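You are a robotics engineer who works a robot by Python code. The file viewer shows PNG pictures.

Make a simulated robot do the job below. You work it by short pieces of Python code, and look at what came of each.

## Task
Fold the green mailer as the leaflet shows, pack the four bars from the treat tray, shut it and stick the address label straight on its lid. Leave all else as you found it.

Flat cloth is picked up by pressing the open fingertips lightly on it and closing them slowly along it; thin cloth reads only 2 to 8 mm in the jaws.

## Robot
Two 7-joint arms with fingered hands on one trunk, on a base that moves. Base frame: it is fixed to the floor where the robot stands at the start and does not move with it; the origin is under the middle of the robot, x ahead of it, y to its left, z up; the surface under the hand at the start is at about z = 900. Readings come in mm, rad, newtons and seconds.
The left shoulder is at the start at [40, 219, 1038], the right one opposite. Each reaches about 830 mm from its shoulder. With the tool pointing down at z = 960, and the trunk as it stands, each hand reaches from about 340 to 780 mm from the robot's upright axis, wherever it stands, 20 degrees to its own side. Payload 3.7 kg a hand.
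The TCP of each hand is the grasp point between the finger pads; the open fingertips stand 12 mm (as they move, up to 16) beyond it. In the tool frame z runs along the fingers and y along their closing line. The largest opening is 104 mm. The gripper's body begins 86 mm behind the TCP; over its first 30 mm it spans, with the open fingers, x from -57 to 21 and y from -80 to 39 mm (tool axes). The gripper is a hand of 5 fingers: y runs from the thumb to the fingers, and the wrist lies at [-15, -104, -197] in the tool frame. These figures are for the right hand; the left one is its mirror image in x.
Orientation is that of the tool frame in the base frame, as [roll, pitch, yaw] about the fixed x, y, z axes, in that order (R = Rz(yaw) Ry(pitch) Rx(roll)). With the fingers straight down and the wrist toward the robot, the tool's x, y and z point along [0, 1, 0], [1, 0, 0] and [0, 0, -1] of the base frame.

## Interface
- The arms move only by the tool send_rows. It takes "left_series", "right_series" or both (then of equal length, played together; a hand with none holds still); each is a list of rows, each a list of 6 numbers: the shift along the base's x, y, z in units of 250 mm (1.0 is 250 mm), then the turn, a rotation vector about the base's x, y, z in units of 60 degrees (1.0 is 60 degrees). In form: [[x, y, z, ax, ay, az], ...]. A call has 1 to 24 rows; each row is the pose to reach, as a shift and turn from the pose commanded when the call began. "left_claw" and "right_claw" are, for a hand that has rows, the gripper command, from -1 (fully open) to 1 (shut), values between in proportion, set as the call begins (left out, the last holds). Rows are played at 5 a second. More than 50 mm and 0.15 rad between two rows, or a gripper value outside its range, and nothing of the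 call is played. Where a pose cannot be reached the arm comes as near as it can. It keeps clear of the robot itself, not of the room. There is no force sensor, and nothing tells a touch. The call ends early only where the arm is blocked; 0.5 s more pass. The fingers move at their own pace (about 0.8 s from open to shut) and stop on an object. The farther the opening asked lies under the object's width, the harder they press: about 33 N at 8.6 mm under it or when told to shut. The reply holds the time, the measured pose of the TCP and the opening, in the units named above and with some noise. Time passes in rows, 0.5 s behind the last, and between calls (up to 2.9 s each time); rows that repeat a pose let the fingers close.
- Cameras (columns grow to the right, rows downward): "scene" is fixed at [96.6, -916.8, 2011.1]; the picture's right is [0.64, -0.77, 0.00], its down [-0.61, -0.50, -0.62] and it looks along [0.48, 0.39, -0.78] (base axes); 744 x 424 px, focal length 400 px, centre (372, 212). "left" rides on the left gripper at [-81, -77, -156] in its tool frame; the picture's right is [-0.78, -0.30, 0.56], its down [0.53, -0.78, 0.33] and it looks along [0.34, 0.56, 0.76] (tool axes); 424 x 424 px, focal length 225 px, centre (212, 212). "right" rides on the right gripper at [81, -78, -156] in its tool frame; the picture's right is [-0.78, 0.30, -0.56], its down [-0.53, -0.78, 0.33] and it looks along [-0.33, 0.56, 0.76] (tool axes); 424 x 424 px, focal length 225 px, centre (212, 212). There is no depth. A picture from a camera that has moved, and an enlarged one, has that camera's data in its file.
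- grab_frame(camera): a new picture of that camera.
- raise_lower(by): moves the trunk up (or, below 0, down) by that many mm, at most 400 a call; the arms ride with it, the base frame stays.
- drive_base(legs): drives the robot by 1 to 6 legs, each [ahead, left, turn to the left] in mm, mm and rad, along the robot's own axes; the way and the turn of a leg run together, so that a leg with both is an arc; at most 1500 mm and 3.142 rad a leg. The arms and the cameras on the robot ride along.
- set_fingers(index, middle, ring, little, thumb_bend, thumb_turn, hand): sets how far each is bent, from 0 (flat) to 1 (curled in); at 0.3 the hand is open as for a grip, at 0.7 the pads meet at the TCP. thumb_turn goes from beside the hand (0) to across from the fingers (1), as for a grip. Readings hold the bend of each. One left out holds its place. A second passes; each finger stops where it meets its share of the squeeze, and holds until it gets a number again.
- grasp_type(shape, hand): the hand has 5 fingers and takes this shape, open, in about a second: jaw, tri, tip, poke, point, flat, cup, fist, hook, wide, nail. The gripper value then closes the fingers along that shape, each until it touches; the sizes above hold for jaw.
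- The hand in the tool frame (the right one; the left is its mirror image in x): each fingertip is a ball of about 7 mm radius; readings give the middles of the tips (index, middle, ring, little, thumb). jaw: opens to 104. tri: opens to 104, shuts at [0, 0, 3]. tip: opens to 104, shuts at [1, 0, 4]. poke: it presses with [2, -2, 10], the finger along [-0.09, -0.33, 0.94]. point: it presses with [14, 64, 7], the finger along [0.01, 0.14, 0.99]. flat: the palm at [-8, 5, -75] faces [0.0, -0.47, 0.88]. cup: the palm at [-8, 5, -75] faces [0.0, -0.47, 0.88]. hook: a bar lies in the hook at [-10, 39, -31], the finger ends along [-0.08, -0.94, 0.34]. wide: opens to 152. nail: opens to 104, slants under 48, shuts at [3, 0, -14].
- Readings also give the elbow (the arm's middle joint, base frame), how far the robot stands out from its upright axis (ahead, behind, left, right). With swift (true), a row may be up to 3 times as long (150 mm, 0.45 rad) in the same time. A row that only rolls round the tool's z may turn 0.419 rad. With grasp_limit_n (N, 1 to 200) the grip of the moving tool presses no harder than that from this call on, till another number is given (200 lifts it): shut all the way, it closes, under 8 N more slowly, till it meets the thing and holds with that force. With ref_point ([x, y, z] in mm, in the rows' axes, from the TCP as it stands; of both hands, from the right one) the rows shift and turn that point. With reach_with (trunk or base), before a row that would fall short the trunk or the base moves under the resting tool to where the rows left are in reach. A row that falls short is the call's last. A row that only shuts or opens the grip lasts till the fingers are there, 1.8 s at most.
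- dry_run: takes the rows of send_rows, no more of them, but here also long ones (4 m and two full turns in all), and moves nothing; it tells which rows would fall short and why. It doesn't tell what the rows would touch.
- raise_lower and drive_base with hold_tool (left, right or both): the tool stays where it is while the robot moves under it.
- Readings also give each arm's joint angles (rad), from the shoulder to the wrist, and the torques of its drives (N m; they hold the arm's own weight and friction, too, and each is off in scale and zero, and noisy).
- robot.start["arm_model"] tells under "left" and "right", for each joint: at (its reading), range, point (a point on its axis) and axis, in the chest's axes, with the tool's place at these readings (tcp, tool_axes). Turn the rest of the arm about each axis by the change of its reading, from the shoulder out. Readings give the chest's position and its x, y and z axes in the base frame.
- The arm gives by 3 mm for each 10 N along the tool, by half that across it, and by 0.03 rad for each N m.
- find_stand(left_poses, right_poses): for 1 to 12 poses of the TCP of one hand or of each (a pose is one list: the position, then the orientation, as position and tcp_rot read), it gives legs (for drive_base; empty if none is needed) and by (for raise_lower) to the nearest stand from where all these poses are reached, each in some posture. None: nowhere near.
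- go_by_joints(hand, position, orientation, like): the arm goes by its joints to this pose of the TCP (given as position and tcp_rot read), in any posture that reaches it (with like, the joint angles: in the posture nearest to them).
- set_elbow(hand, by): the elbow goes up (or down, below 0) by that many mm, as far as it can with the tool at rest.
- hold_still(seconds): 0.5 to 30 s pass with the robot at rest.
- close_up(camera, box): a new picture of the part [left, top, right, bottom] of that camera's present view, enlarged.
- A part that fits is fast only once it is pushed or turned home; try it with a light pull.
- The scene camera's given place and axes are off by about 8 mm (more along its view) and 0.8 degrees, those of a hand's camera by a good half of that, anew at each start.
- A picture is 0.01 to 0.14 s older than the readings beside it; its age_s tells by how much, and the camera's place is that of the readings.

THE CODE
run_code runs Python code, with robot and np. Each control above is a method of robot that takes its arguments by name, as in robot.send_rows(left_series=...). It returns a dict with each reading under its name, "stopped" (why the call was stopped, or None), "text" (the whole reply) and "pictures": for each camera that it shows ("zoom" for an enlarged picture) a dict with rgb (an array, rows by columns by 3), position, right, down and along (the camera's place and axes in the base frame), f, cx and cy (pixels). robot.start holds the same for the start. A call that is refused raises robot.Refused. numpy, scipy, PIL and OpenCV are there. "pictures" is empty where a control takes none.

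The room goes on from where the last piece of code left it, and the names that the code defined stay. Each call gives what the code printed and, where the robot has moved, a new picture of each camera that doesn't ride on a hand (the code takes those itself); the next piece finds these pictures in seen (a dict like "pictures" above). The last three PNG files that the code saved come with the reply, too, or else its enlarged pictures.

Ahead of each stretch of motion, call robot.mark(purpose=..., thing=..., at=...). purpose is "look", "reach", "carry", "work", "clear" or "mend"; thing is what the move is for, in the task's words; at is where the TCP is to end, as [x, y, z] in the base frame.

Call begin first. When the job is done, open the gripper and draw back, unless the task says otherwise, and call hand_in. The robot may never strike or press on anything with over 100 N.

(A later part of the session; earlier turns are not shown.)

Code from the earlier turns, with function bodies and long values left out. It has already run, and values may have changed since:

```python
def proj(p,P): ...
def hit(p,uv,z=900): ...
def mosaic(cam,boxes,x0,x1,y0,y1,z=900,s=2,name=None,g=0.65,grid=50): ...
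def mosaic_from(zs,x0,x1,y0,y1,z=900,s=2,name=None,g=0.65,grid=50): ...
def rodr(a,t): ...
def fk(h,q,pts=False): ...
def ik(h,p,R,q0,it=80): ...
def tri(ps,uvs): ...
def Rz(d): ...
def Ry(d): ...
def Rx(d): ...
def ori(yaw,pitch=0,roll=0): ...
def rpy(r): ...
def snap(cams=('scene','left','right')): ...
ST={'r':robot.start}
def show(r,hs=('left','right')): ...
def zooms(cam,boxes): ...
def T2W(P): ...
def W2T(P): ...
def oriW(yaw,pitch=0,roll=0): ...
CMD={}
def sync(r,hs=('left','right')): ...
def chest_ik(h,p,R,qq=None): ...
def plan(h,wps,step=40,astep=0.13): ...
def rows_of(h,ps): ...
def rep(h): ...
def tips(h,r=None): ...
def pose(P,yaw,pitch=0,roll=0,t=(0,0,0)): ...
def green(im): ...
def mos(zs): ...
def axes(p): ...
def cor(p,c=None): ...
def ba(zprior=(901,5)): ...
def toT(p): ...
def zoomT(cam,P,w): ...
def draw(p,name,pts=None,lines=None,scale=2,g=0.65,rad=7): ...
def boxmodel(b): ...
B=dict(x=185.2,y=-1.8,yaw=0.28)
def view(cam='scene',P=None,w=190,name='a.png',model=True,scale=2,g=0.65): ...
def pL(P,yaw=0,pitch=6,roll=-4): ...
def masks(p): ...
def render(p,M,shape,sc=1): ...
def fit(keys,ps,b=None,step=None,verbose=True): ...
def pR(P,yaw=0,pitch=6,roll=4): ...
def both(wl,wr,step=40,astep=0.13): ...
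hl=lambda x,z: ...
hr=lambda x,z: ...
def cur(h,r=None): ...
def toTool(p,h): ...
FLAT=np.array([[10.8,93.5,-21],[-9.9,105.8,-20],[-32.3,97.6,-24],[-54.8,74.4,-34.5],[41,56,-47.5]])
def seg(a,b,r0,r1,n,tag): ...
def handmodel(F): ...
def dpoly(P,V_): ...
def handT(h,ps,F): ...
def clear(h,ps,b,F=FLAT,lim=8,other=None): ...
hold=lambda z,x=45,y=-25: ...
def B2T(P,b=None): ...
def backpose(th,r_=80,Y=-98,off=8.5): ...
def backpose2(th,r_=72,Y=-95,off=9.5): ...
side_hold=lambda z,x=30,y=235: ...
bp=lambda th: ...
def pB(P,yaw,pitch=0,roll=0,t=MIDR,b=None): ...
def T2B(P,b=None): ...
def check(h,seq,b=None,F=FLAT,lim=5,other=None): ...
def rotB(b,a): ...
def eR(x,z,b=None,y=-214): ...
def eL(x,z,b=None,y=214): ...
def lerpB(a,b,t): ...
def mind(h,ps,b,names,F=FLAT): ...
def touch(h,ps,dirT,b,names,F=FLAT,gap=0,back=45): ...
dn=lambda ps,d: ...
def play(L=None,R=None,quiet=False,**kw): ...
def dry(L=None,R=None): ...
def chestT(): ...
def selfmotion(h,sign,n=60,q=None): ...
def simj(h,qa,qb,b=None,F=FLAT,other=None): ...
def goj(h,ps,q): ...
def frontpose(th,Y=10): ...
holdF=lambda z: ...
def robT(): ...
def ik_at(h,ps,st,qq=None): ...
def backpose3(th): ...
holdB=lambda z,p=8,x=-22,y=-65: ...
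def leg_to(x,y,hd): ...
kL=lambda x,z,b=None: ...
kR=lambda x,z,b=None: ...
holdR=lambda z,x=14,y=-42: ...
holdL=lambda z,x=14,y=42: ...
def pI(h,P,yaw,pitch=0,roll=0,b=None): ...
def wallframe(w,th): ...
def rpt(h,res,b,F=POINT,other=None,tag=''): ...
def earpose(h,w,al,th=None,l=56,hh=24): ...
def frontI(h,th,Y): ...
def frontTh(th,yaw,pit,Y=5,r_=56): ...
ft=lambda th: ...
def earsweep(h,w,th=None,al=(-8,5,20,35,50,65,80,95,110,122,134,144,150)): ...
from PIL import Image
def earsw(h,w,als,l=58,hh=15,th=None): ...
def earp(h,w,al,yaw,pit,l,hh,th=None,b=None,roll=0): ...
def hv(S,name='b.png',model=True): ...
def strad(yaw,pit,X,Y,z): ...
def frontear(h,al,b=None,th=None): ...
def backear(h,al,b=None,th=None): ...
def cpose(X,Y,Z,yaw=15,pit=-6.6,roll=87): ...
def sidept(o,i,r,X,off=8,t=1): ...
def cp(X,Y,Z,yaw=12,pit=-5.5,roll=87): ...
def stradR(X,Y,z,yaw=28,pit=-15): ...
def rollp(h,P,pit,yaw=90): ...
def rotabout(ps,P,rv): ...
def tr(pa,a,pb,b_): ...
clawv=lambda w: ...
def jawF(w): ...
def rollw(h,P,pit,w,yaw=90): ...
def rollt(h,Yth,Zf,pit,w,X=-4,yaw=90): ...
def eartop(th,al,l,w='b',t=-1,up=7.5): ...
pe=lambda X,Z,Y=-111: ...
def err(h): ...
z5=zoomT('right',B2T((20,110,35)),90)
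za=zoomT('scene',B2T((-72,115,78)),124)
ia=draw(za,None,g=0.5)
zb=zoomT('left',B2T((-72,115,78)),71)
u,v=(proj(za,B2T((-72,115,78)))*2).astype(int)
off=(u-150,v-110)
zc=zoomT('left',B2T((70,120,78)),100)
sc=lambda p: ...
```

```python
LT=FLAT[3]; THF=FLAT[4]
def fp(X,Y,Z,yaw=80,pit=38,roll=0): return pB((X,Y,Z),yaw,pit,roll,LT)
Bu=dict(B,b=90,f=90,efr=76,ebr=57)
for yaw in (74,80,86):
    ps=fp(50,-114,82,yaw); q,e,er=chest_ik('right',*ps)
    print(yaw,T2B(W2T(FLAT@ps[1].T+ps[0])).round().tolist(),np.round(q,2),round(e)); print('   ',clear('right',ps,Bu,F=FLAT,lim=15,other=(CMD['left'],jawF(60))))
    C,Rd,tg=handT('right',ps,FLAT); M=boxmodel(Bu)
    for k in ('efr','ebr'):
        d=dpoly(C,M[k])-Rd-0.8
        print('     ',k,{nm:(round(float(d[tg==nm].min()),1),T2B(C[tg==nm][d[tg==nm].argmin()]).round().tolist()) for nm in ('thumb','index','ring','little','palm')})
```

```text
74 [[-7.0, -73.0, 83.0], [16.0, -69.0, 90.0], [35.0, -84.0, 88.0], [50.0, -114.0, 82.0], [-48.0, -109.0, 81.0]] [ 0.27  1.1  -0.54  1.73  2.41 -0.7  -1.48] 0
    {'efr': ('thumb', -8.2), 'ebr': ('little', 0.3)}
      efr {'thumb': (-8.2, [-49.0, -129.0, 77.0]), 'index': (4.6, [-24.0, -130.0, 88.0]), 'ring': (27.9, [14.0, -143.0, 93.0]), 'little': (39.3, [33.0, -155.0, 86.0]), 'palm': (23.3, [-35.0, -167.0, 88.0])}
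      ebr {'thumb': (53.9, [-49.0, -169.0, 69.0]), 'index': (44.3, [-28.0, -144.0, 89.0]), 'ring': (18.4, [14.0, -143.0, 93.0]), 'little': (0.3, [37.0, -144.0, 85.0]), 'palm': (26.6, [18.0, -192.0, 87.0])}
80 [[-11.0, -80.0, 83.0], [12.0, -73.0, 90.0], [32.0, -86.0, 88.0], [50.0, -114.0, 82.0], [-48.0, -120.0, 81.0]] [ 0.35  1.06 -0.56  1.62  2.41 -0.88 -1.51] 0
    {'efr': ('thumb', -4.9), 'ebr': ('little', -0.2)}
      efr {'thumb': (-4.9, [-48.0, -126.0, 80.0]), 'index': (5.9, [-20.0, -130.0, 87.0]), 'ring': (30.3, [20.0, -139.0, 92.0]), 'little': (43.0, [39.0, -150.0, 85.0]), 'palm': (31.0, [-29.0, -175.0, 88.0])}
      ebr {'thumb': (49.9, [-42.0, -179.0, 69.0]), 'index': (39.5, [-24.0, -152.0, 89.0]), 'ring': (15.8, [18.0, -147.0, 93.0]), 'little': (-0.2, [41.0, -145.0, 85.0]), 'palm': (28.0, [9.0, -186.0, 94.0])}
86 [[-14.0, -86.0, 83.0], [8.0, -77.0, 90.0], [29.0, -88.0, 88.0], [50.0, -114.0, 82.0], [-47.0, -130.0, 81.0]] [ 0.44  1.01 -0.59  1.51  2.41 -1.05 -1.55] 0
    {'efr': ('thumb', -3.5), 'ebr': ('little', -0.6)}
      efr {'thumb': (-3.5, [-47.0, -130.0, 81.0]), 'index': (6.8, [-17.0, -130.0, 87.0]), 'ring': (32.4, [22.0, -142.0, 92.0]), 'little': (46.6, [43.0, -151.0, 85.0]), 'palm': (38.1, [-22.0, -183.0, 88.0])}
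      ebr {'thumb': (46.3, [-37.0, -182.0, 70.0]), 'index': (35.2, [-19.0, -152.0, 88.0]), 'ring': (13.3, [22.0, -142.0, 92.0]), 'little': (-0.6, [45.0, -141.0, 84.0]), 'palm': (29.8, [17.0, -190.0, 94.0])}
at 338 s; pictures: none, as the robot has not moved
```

```python
Ls=plan('left',[rollt('left',132,62,16,60),rollt('left',132,79,20.5,60)],step=18)
Rs=[CMD['right']]+plan('right',[pe(48,85),pe(30,112,-118),pI('right',(2,-105,128),80,36)],step=40)
robot.mark(purpose='mend',thing='right ears of the green mailer',at=Rs[-1][0].round().tolist())
play(L=Ls,R=Rs)
r=robot.grasp_type(shape='cup',hand='right'); ST['r']=r; print(r['right_fingertips'],r['right_bend'])
B.update(b=77,il=97)
S=snap(('left','right'))
z=view('scene',w=260,name='a.png'); fit(['x','y','yaw','b','ebr'],[z]); z=view('scene',w=200,P=B2T((0,-110,70)),name='a.png'); hv(S); print(T2B(tips('right')).round(1))
```

```text
left t 340.8 T [22.8 99.8 73.7] err [0.8 0.1 0.4] rot [-0.2 -0.   0.2] w 60.2 tq [15.03, 1.07, 5.09, 2.75, 0.77, 0.19, 0.13]
   q [1.131, 0.478, -1.056, 1.339, 2.0, -1.244, -1.121]
right t 340.8 T [  50.6 -165.9   55.4] err [-1.1  0.9  0.3] rot [ 0.1 -0.1 -0.1] w 45.4 tq [9.85, 8.41, 6.53, 1.84, 0.69, 0.21, 0.02]
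   q [0.421, 1.173, -0.545, 1.655, 2.447, -0.929, -1.422]
[[19.2, 96.1, -24.2], [-8.8, 107.7, -19.0], [-37.5, 97.2, -22.5], [-62.7, 67.0, -29.1], [52.8, 40.4, -34.3]] [0.0, 0.0, 0.0, 0.11, 0.35, 0.35]
fit 1507 {'x': 41.8, 'y': 1.0, 'yaw': 3.1, 'tilt': 0, 'b': 83.5, 'dr': 0, 'lid': 0.2, 'f': 78.5, 'ebl': 89, 'ebr': 59.3, 'efl': 89, 'efr': 78, 'ol': 90, 'il': 97}
[[  -7.3 -101.1  131.2]
 [  22.5  -93.9  133.9]
 [  48.8 -109.5  130.6]
 [  68.5 -141.9  118.1]
 [ -49.5 -145.1  106.6]]
at 342 s; pictures: scene, a.png, b.png
```

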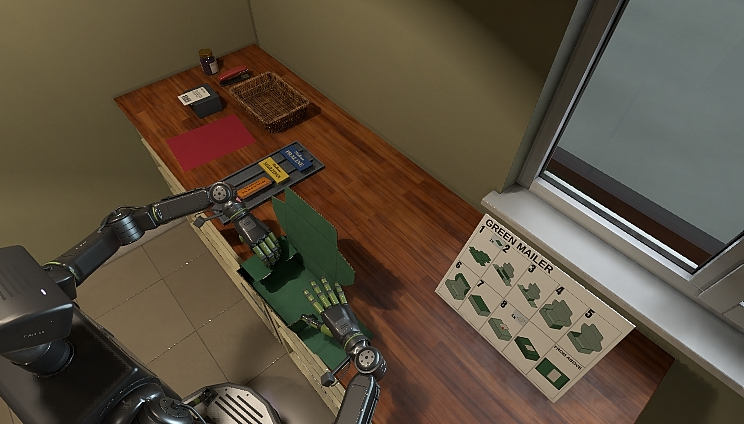

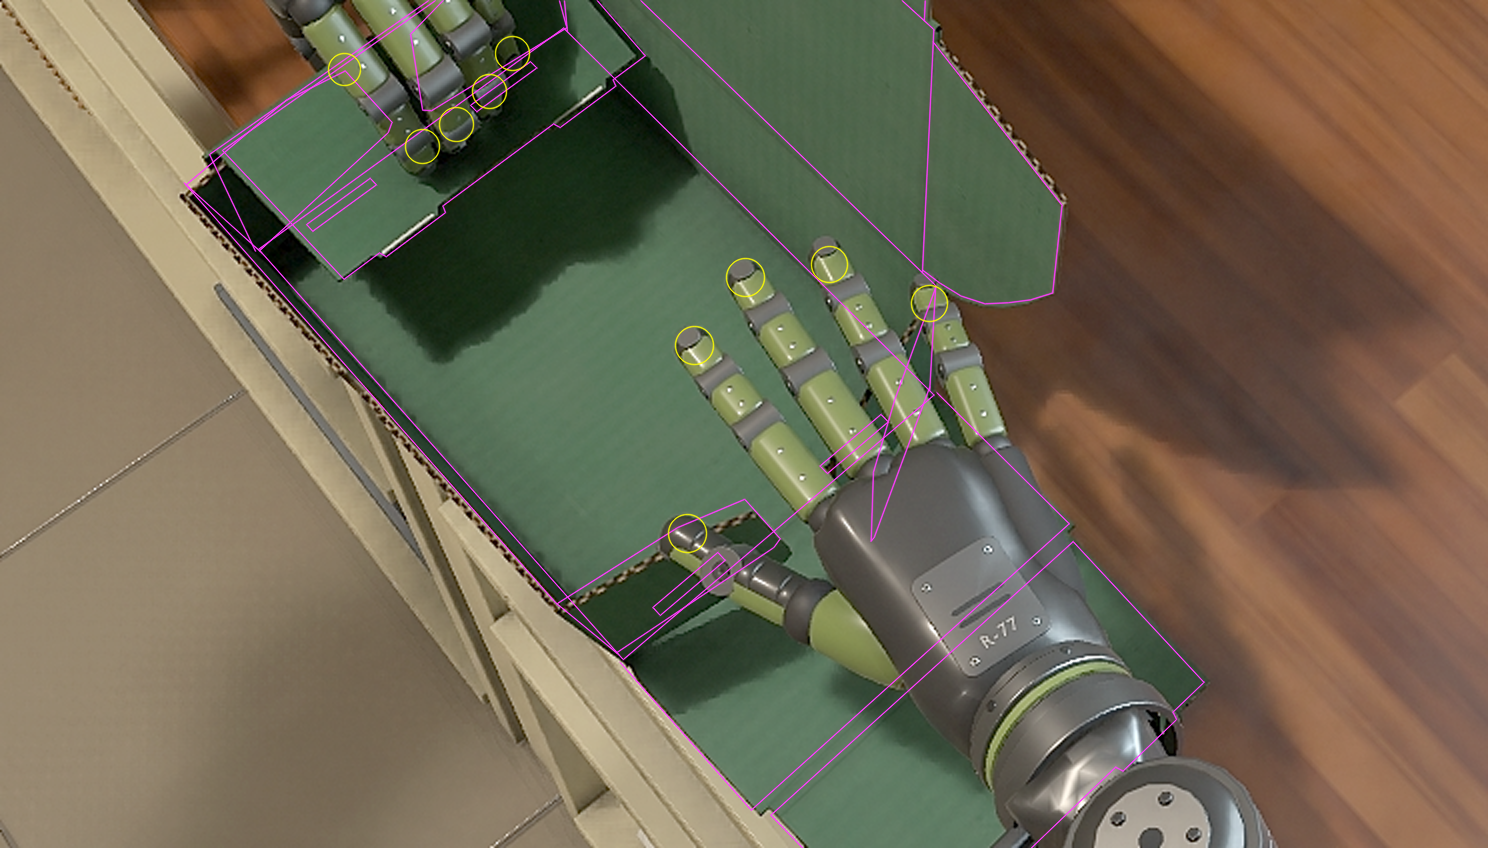

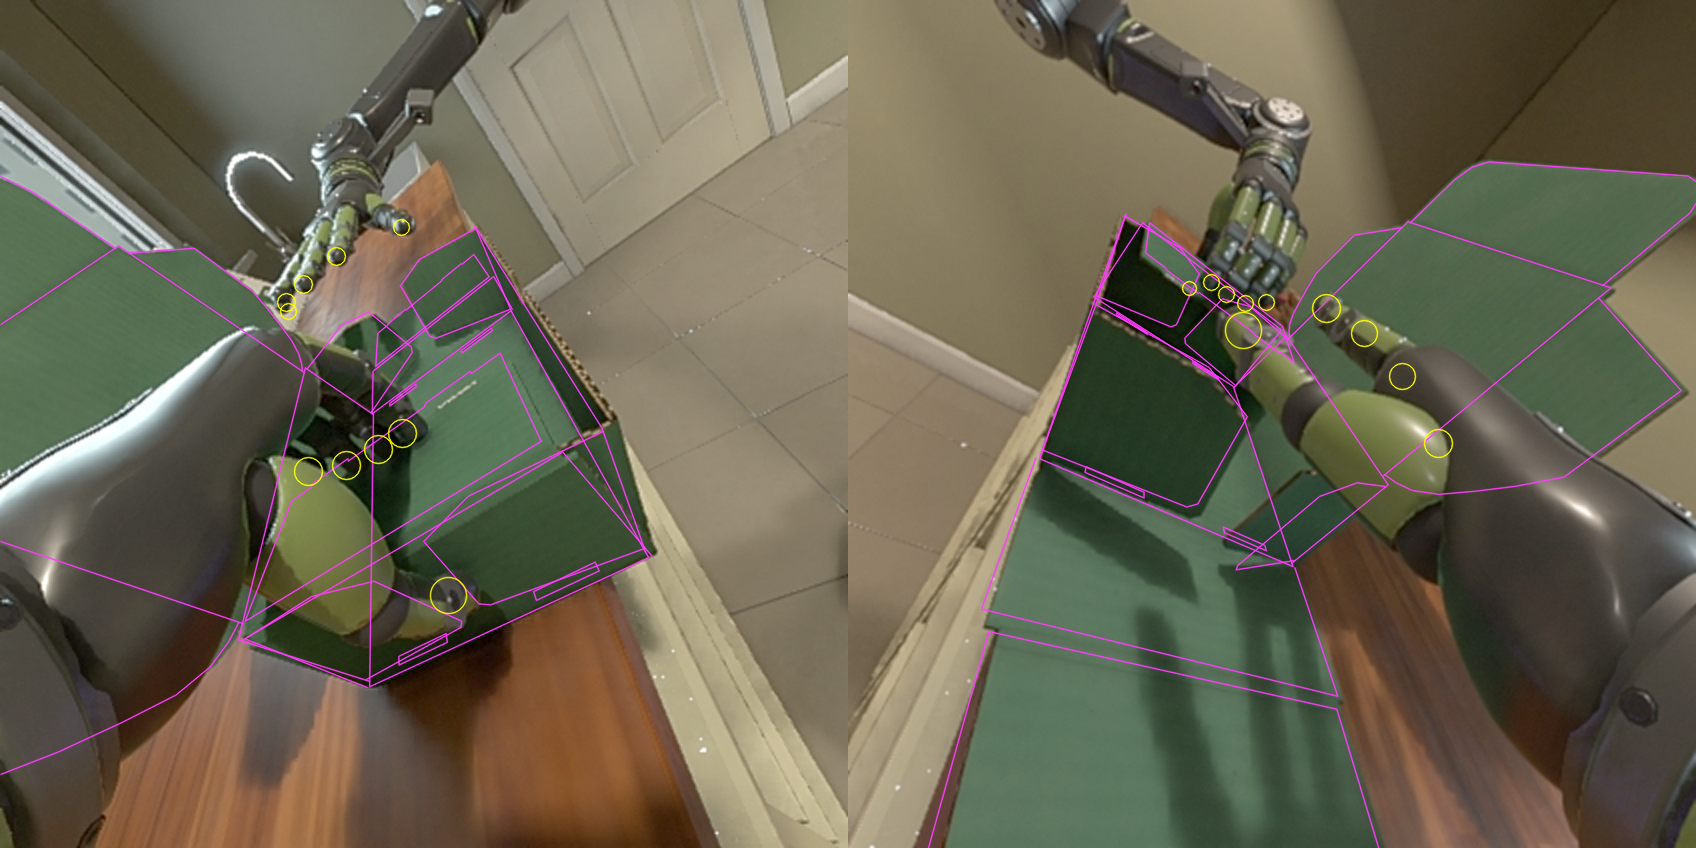

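```python
CUP=np.array(ST['r']['right_fingertips']); B['ebr']=70
base=CMD['right']; thp=W2T(base[0]+base[1]@CUP[4])
base=rotabout(base,thp,Rz(B['yaw'])@[0,4.1,0])
def cupp(X,Y,Z): return dn(base,B2T((X,Y,Z))-thp)
wp=[cupp(-61,-122,104),cupp(-61,-119,93),cupp(-60,-119,88),cupp(-56,-119,85),cupp(-52,-119,82.5),cupp(-49,-119,81)]
for ps in (wp[0],wp[-1]): print(T2B(W2T(CUP@ps[1].T+ps[0])).round().tolist(),clear('right',ps,B,F=CUP,lim=10,other=(CMD['left'],jawF(60))))
seq=plan('right',wp,step=15)
robot.mark(purpose='mend',thing='front wall of the green mailer',at=seq[-1][0].round().tolist())
play(R=seq)
B['f']=89
S=snap(('left','right'))
z=view('scene',w=260,name='a.png'); fit(['x','y','yaw','b'],[z]); z=view('scene',w=220,P=B2T((0,0,70)),name='a.png'); hv(S); print(T2B(tips('right')).round(1))
```

```text
[[-17.0, -78.0, 125.0], [13.0, -71.0, 126.0], [39.0, -86.0, 121.0], [58.0, -119.0, 107.0], [-61.0, -122.0, 104.0]] {}
[[-5.0, -75.0, 102.0], [25.0, -68.0, 103.0], [51.0, -83.0, 98.0], [70.0, -116.0, 84.0], [-49.0, -119.0, 81.0]] {'efr': ('thumb', -7.8), 'ebr': ('little', 0.4)}
right t 343.8 T [  46.8 -139.6   27.6] err [0.5 0.2 1.5] rot [ 0.2  0.  -0.1] w 60.0 tq [9.02, 8.05, 5.09, 1.88, 0.16, -0.02, -0.12]
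   q [0.445, 1.087, -0.604, 1.63, 2.37, -0.906, -1.351]
fit 1690 {'x': 41.0, 'y': 0.9, 'yaw': 3.3, 'tilt': 0, 'b': 82.9, 'dr': 0, 'lid': 0.2, 'f': 89, 'ebl': 89, 'ebr': 70, 'efl': 89, 'efr': 78, 'ol': 90, 'il': 97}
[[  -3.9  -75.   104.3]
 [  26.   -67.8  105.6]
 [  52.7  -83.8  101.1]
 [  73.1 -115.5  100. ]
 [ -47.5 -117.6   85.3]]
at 344 s; pictures: scene, a.png, b.png
```

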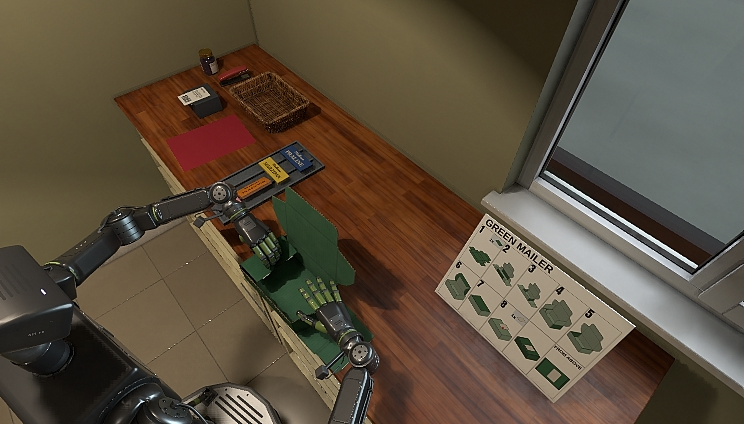

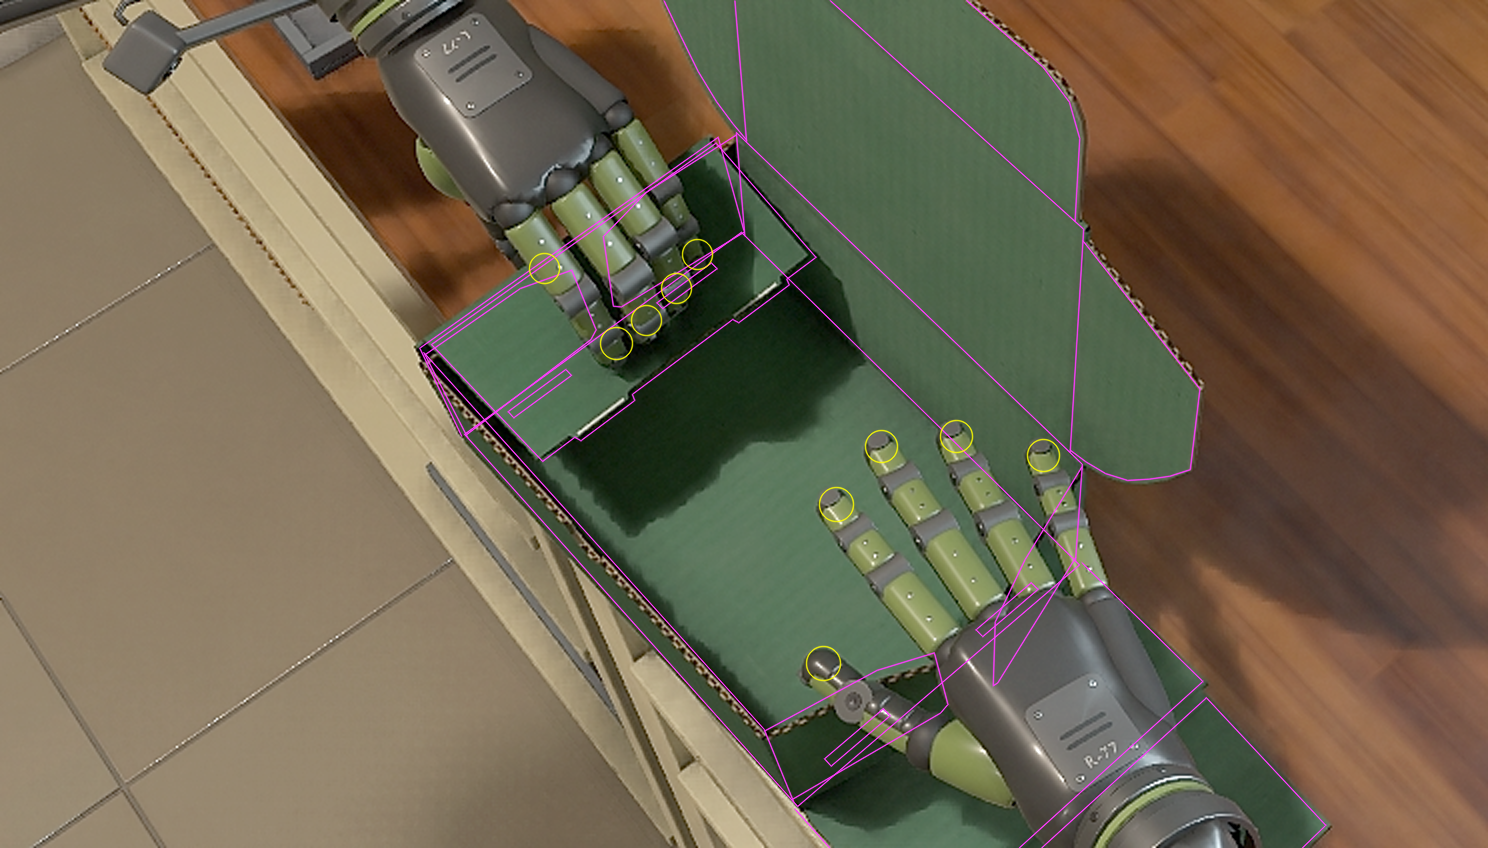

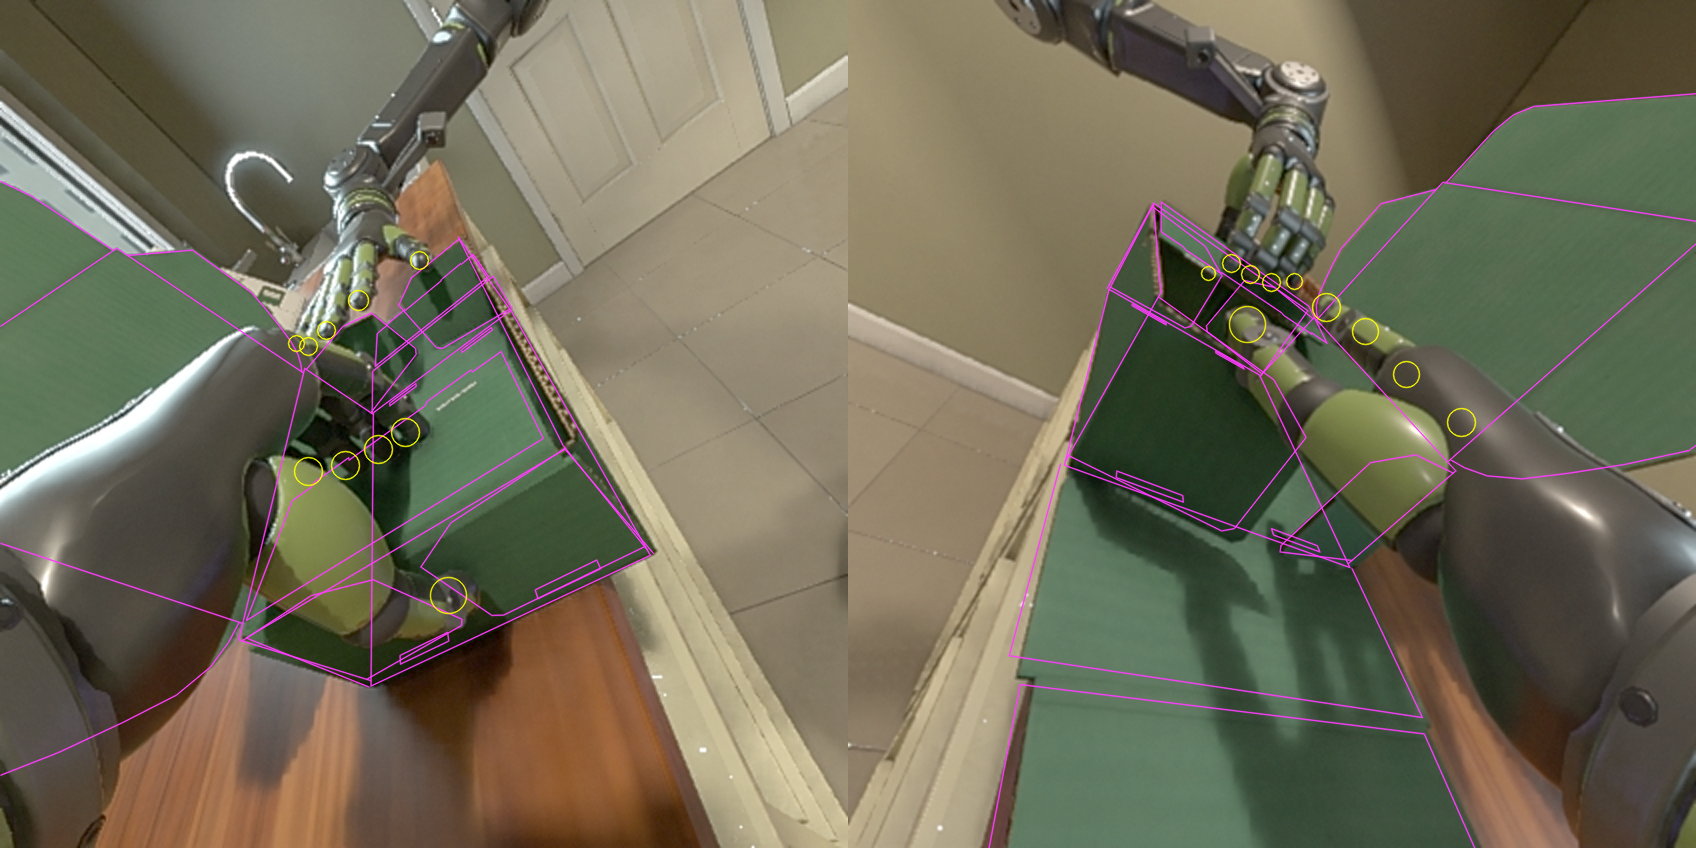

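```python
robot.mark(purpose='work',thing='left inner wall of the green mailer',at=rollt('left',131,42,6,30)[0].round().tolist())
play(L=plan('left',[rollt('left',131.5,70,18.5,60),rollt('left',131.5,62,16.5,60)],step=8))
if err('left')[2]<6:
    play(L=plan('left',[rollt('left',131.5,55,14,52),rollt('left',131.5,48,11,48)],step=6),left_claw=clawv(48),grasp_limit_n=15)
r=ST['r']; print(r['left_bend']); print(T2B(tips('left')).round(1))
B.update(il=130)
z3=zoomT('scene',B2T((0,100,70)),130); draw(z3,'b.png',g=0.4,lines=[boxmodel(B)[k] for k in ('b','f','ol')])
z4=zoomT('left',B2T((-60,115,75)),200); draw(z4,'c.png',g=0.55);
```

```text
left t 344.8 T [19.3 96.3 61.6] err [-1.2 -0.3  2.7] rot [-0.  -0.2  0. ] w 58.9 tq [15.78, 0.56, 5.5, 2.58, 0.62, 0.25, 0.17]
   q [1.141, 0.473, -1.094, 1.363, 1.936, -1.229, -1.075]
left t 345.6 T [ 19.1 100.2  49.8] err [-1.1 -1.   0.1] rot [-0.1 -0.   0.1] w 49.2 tq [15.47, 0.65, 5.39, 3.15, 0.71, 0.17, 0.15]
   q [1.175, 0.463, -1.141, 1.368, 1.869, -1.244, -1.025]
[0.51, 0.5, 0.53, 0.53, 0.52, 1.0]
[[-22.2  69.2  51.8]
 [ -4.9  67.9  52.6]
 [ 11.8  71.   55.4]
 [ 26.7  72.3  67.5]
 [-16.9 129.1  40.6]]
at 346 s; pictures: scene, b.png, c.png
```

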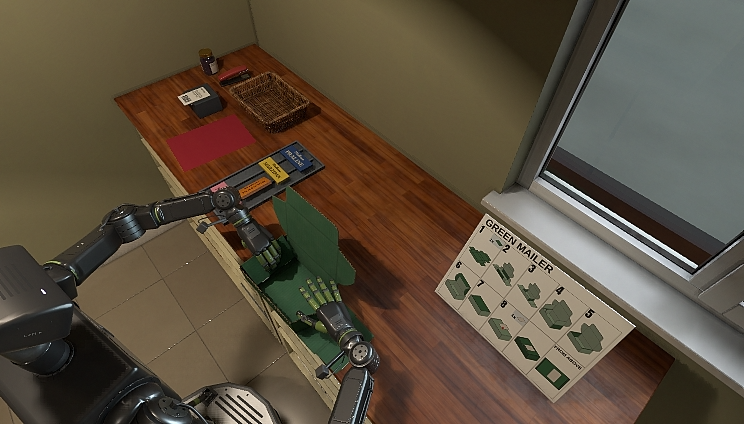

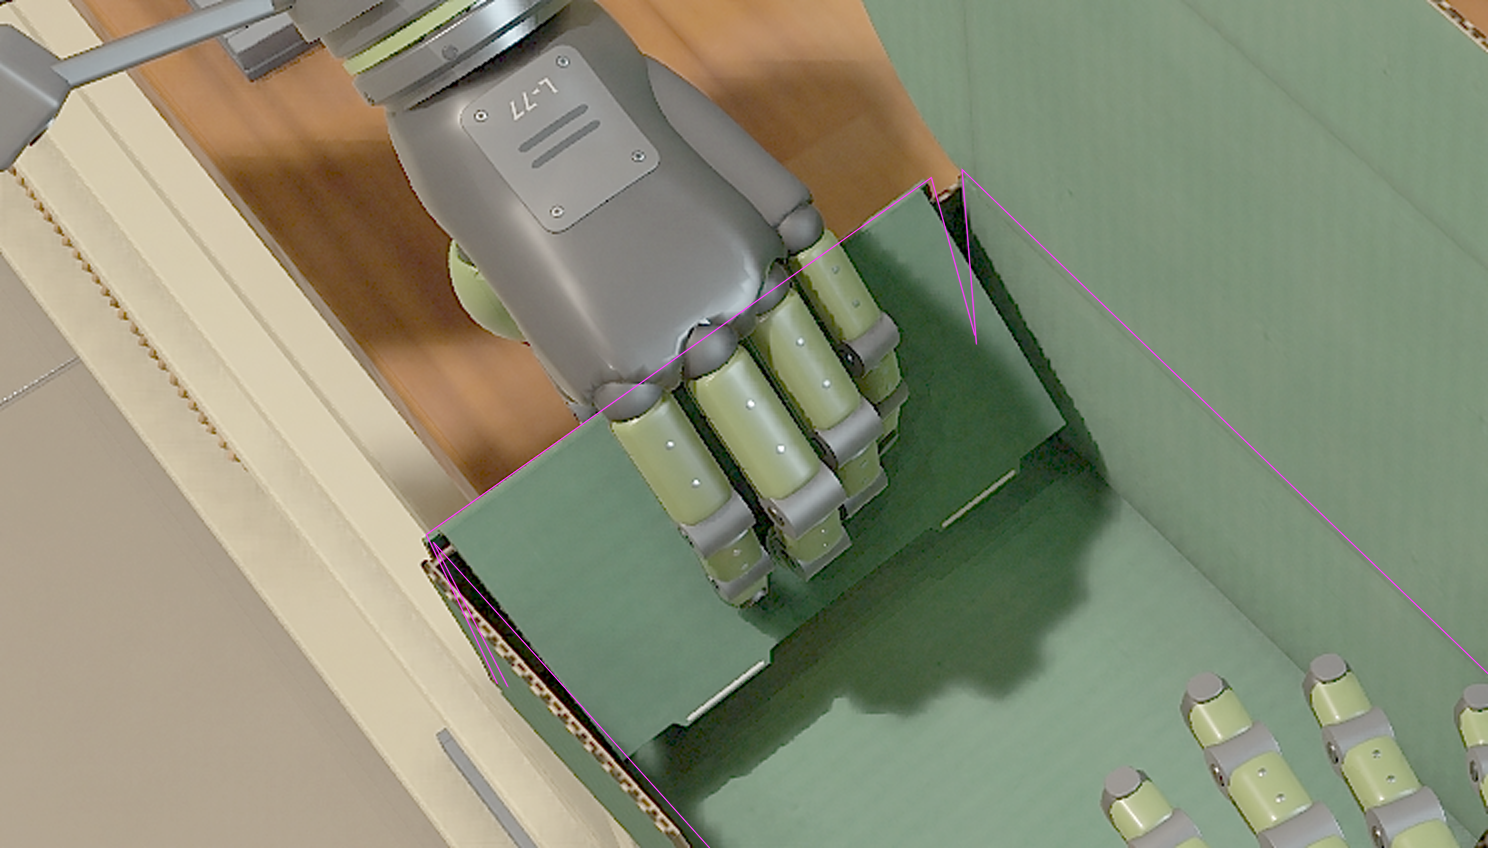

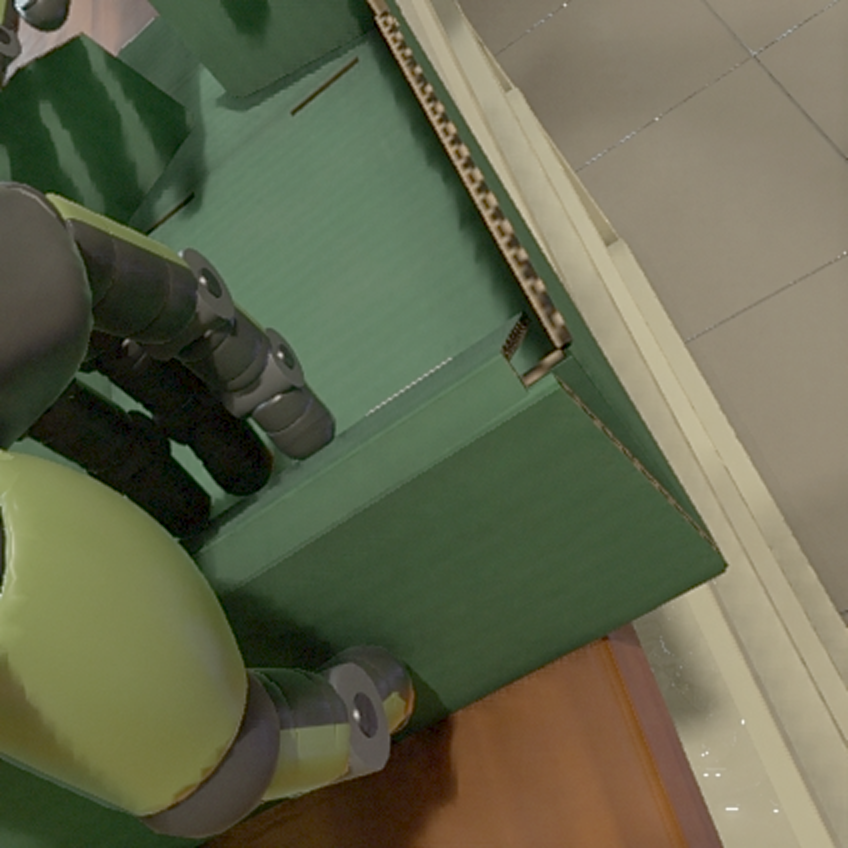

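```python
play(L=plan('left',[rollt('left',131,43,8,40),rollt('left',131,38,5,33)],step=6),left_claw=clawv(33))
if err('left')[2]<6:
    play(L=plan('left',[rollt('left',131,35,2,25),rollt('left',131,33,0,19)],step=6),left_claw=clawv(19))
r=ST['r']; print(r['left_bend']); print(T2B(tips('left')).round(1))
B.update(il=165)
z3=zoomT('scene',B2T((0,100,50)),130); draw(z3,'b.png',g=0.4,lines=[boxmodel(B)[k] for k in ('sl0','sl1')])
z4=zoomT('left',B2T((-60,115,75)),200); draw(z4,'c.png',g=0.55);
```

```text
left t 347.2 T [ 18.9 106.6  44.6] err [-1.  -0.5  1.5] rot [ 0.  -0.1 -0.1] w 28.3 tq [15.74, -0.03, 6.17, 2.77, 0.82, 0.4, 0.16]
   q [1.227, 0.456, -1.213, 1.377, 1.817, -1.253, -0.974]
left t 348.4 T [ 18.7 112.7  40.3] err [-0.8 -0.8  1.1] rot [-0.  -0.1 -0. ] w 20.8 tq [15.37, 1.55, 5.39, 1.5, 0.36, 0.04, 0.07]
   q [1.258, 0.443, -1.25, 1.381, 1.765, -1.281, -0.93]
[0.65, 0.64, 0.61, 0.65, 0.64, 1.0]
[[-21.9  98.5  36.9]
 [ -5.7  97.   36.7]
 [ 11.8  92.9  41.4]
 [ 26.2  97.   52.4]
 [-17.3 122.6  39. ]]
at 349 s; pictures: scene, b.png, c.png
```

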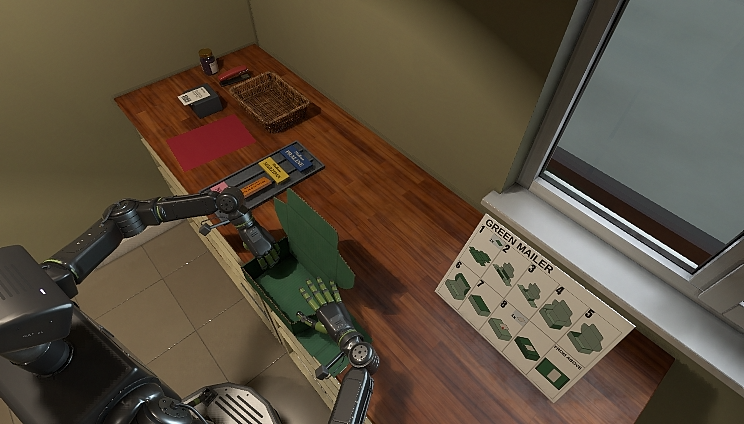

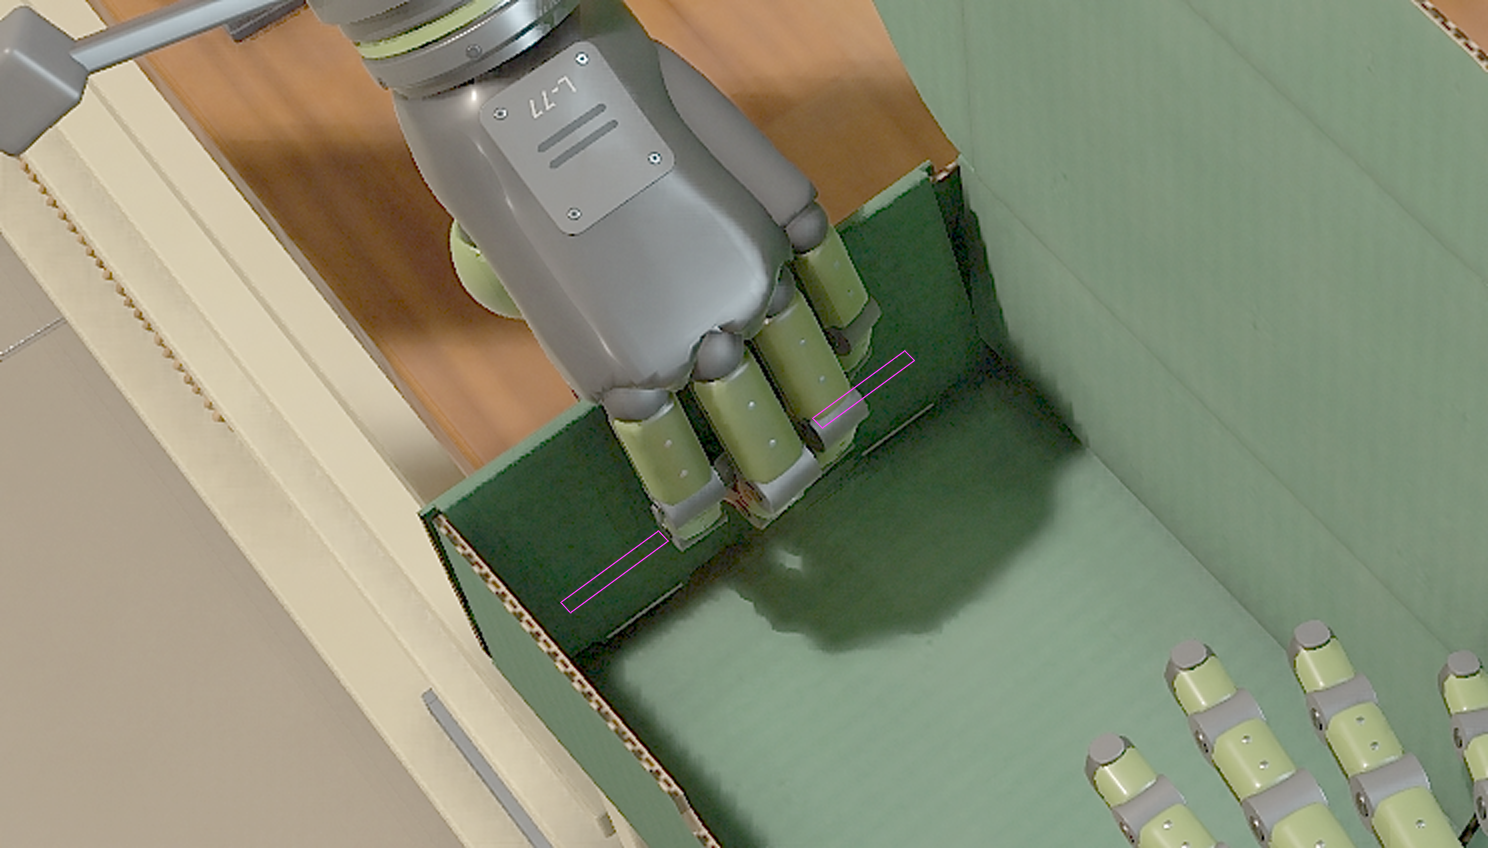

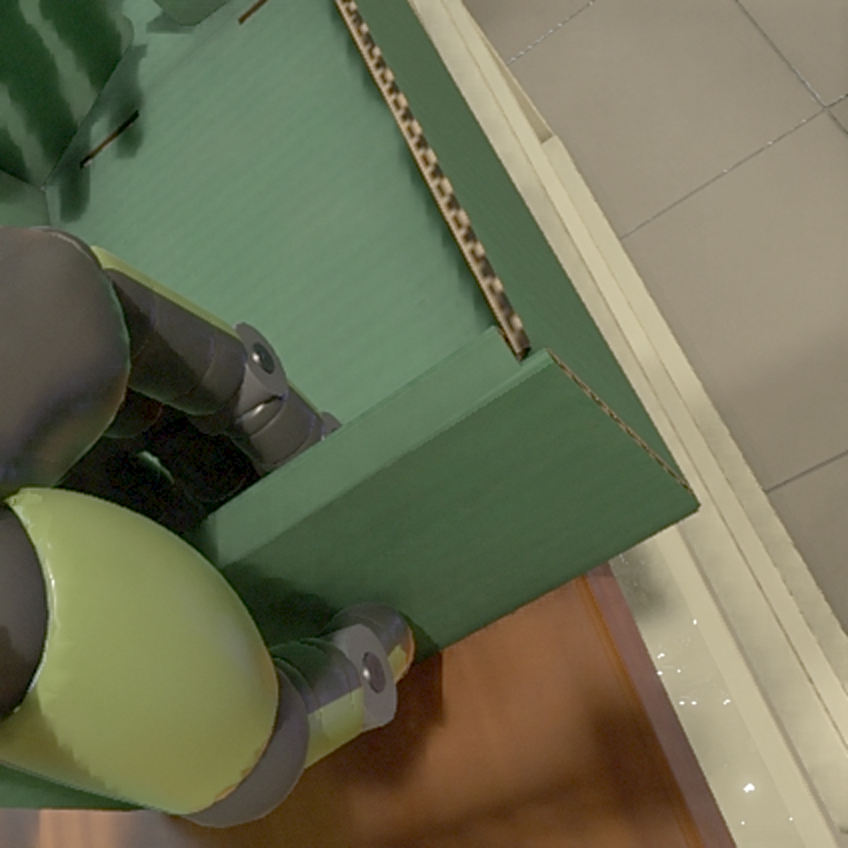

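```python
c0=T2B(W2T(CMD['left'][0])); print(c0)
tg=pB((c0[0],118.5,c0[2]-2),-90,0,0,(0,0,0))
play(L=plan('left',[tg],step=4)+[tg,tg],left_claw=1,grasp_limit_n=15)
r=ST['r']; print(r['left_bend']); print(T2B(tips('left')).round(1))
B.update(il=180)
z3=zoomT('scene',B2T((0,100,50)),130); draw(z3,'b.png',g=0.4,lines=[boxmodel(B)[k] for k in ('sl0','sl1')])
z4=zoomT('left',B2T((-60,115,75)),200); draw(z4,'c.png',g=0.55);
```

```text
[-15.   113.68  39.18]
left t 349.5 T [ 18.2 116.1  40.3] err [-1.  -2.2  3.1] rot [-0.1 -0.2 -0.2] w 16.1 tq [14.51, 1.94, 4.42, 0.75, -0.18, -0.27, 0.01]
   q [1.257, 0.447, -1.246, 1.375, 1.77, -1.285, -0.944]
[0.66, 0.65, 0.63, 0.67, 0.65, 1.0]
[[-22.1 102.8  37.8]
 [ -4.9 102.4  37.5]
 [ 11.  100.3  41.8]
 [ 26.8 103.   53.8]
 [-17.2 124.1  38.9]]
at 350 s; pictures: scene, b.png, c.png
```

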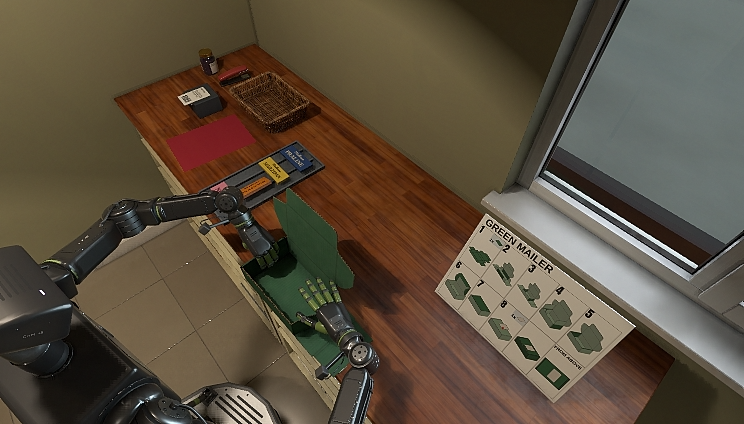

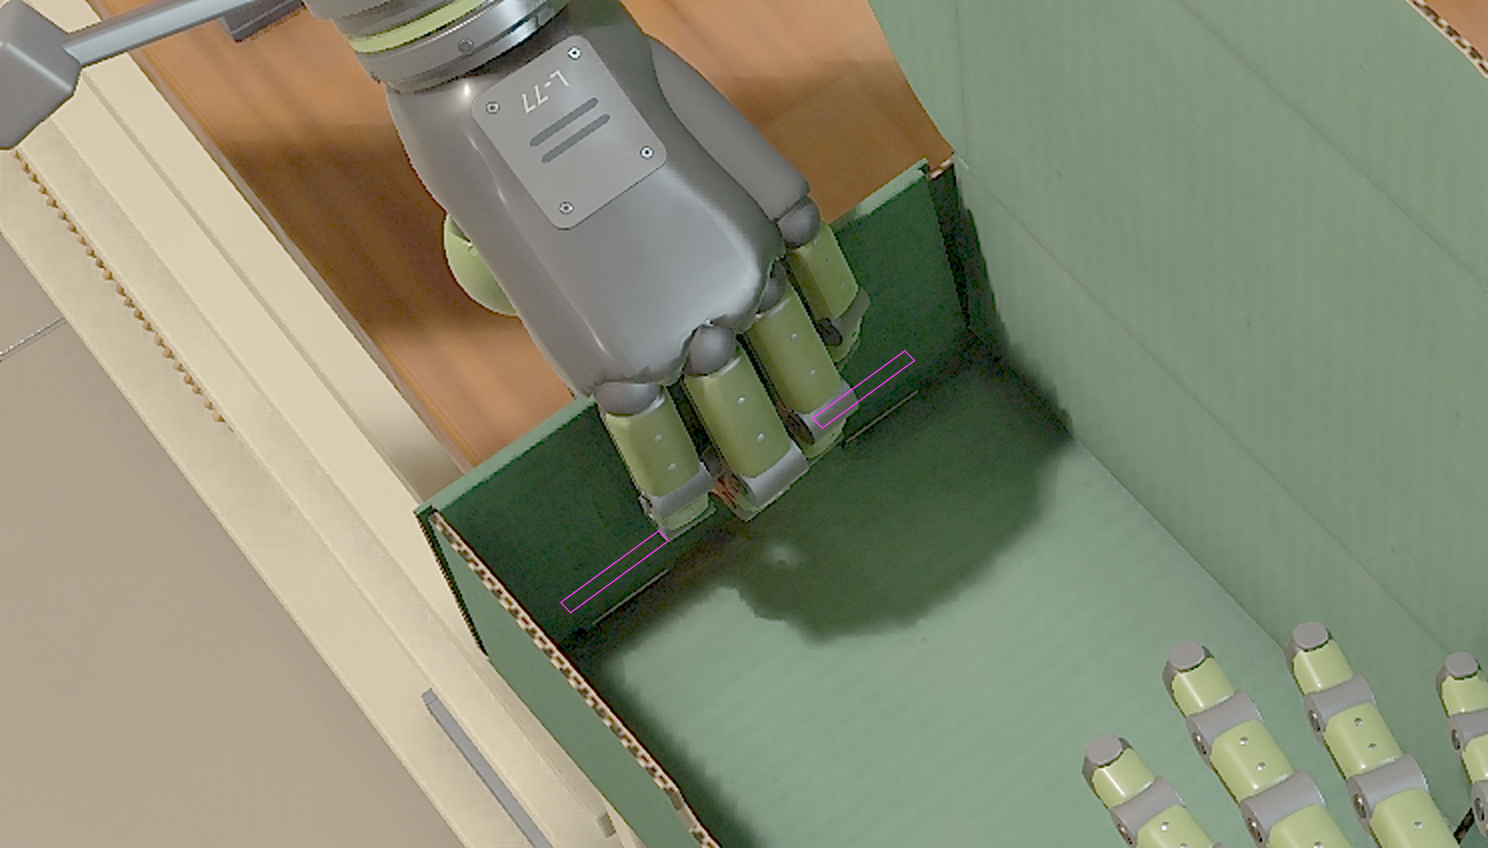

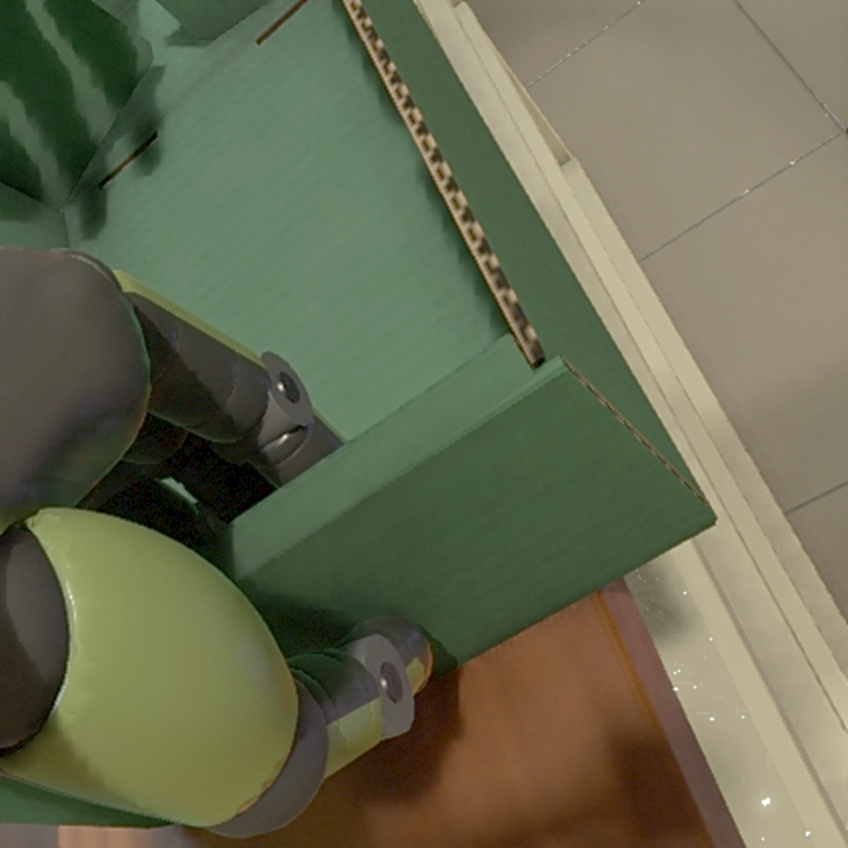

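```python
play(L=[CMD['left']]*4,left_claw=1,grasp_limit_n=33)
r=ST['r']; print(r['left_bend']); print(T2B(tips('left')).round(1))
z3=zoomT('scene',B2T((0,100,50)),130); draw(z3,'b.png',g=0.4,lines=[boxmodel(B)[k] for k in ('sl0','sl1')])
z4=zoomT('left',B2T((-60,115,75)),200); draw(z4,'c.png',g=0.55);
```

```text
left t 350.8 T [ 16.9 119.1  39.3] err [-2.3  0.8  2.1] rot [ 0.   0.2 -0.3] w 12.0 tq [15.22, 0.65, 5.34, 0.73, -0.02, 0.57, 0.1]
   q [1.255, 0.447, -1.248, 1.372, 1.77, -1.29, -0.948]
[0.68, 0.67, 0.67, 0.68, 0.67, 1.0]
[[-22.5 107.8  36.5]
 [ -7.7 107.4  37.1]
 [ 10.3 106.1  39.9]
 [ 24.4 107.7  52.1]
 [-17.1 125.4  39.1]]
at 351 s; pictures: scene, b.png, c.png
```

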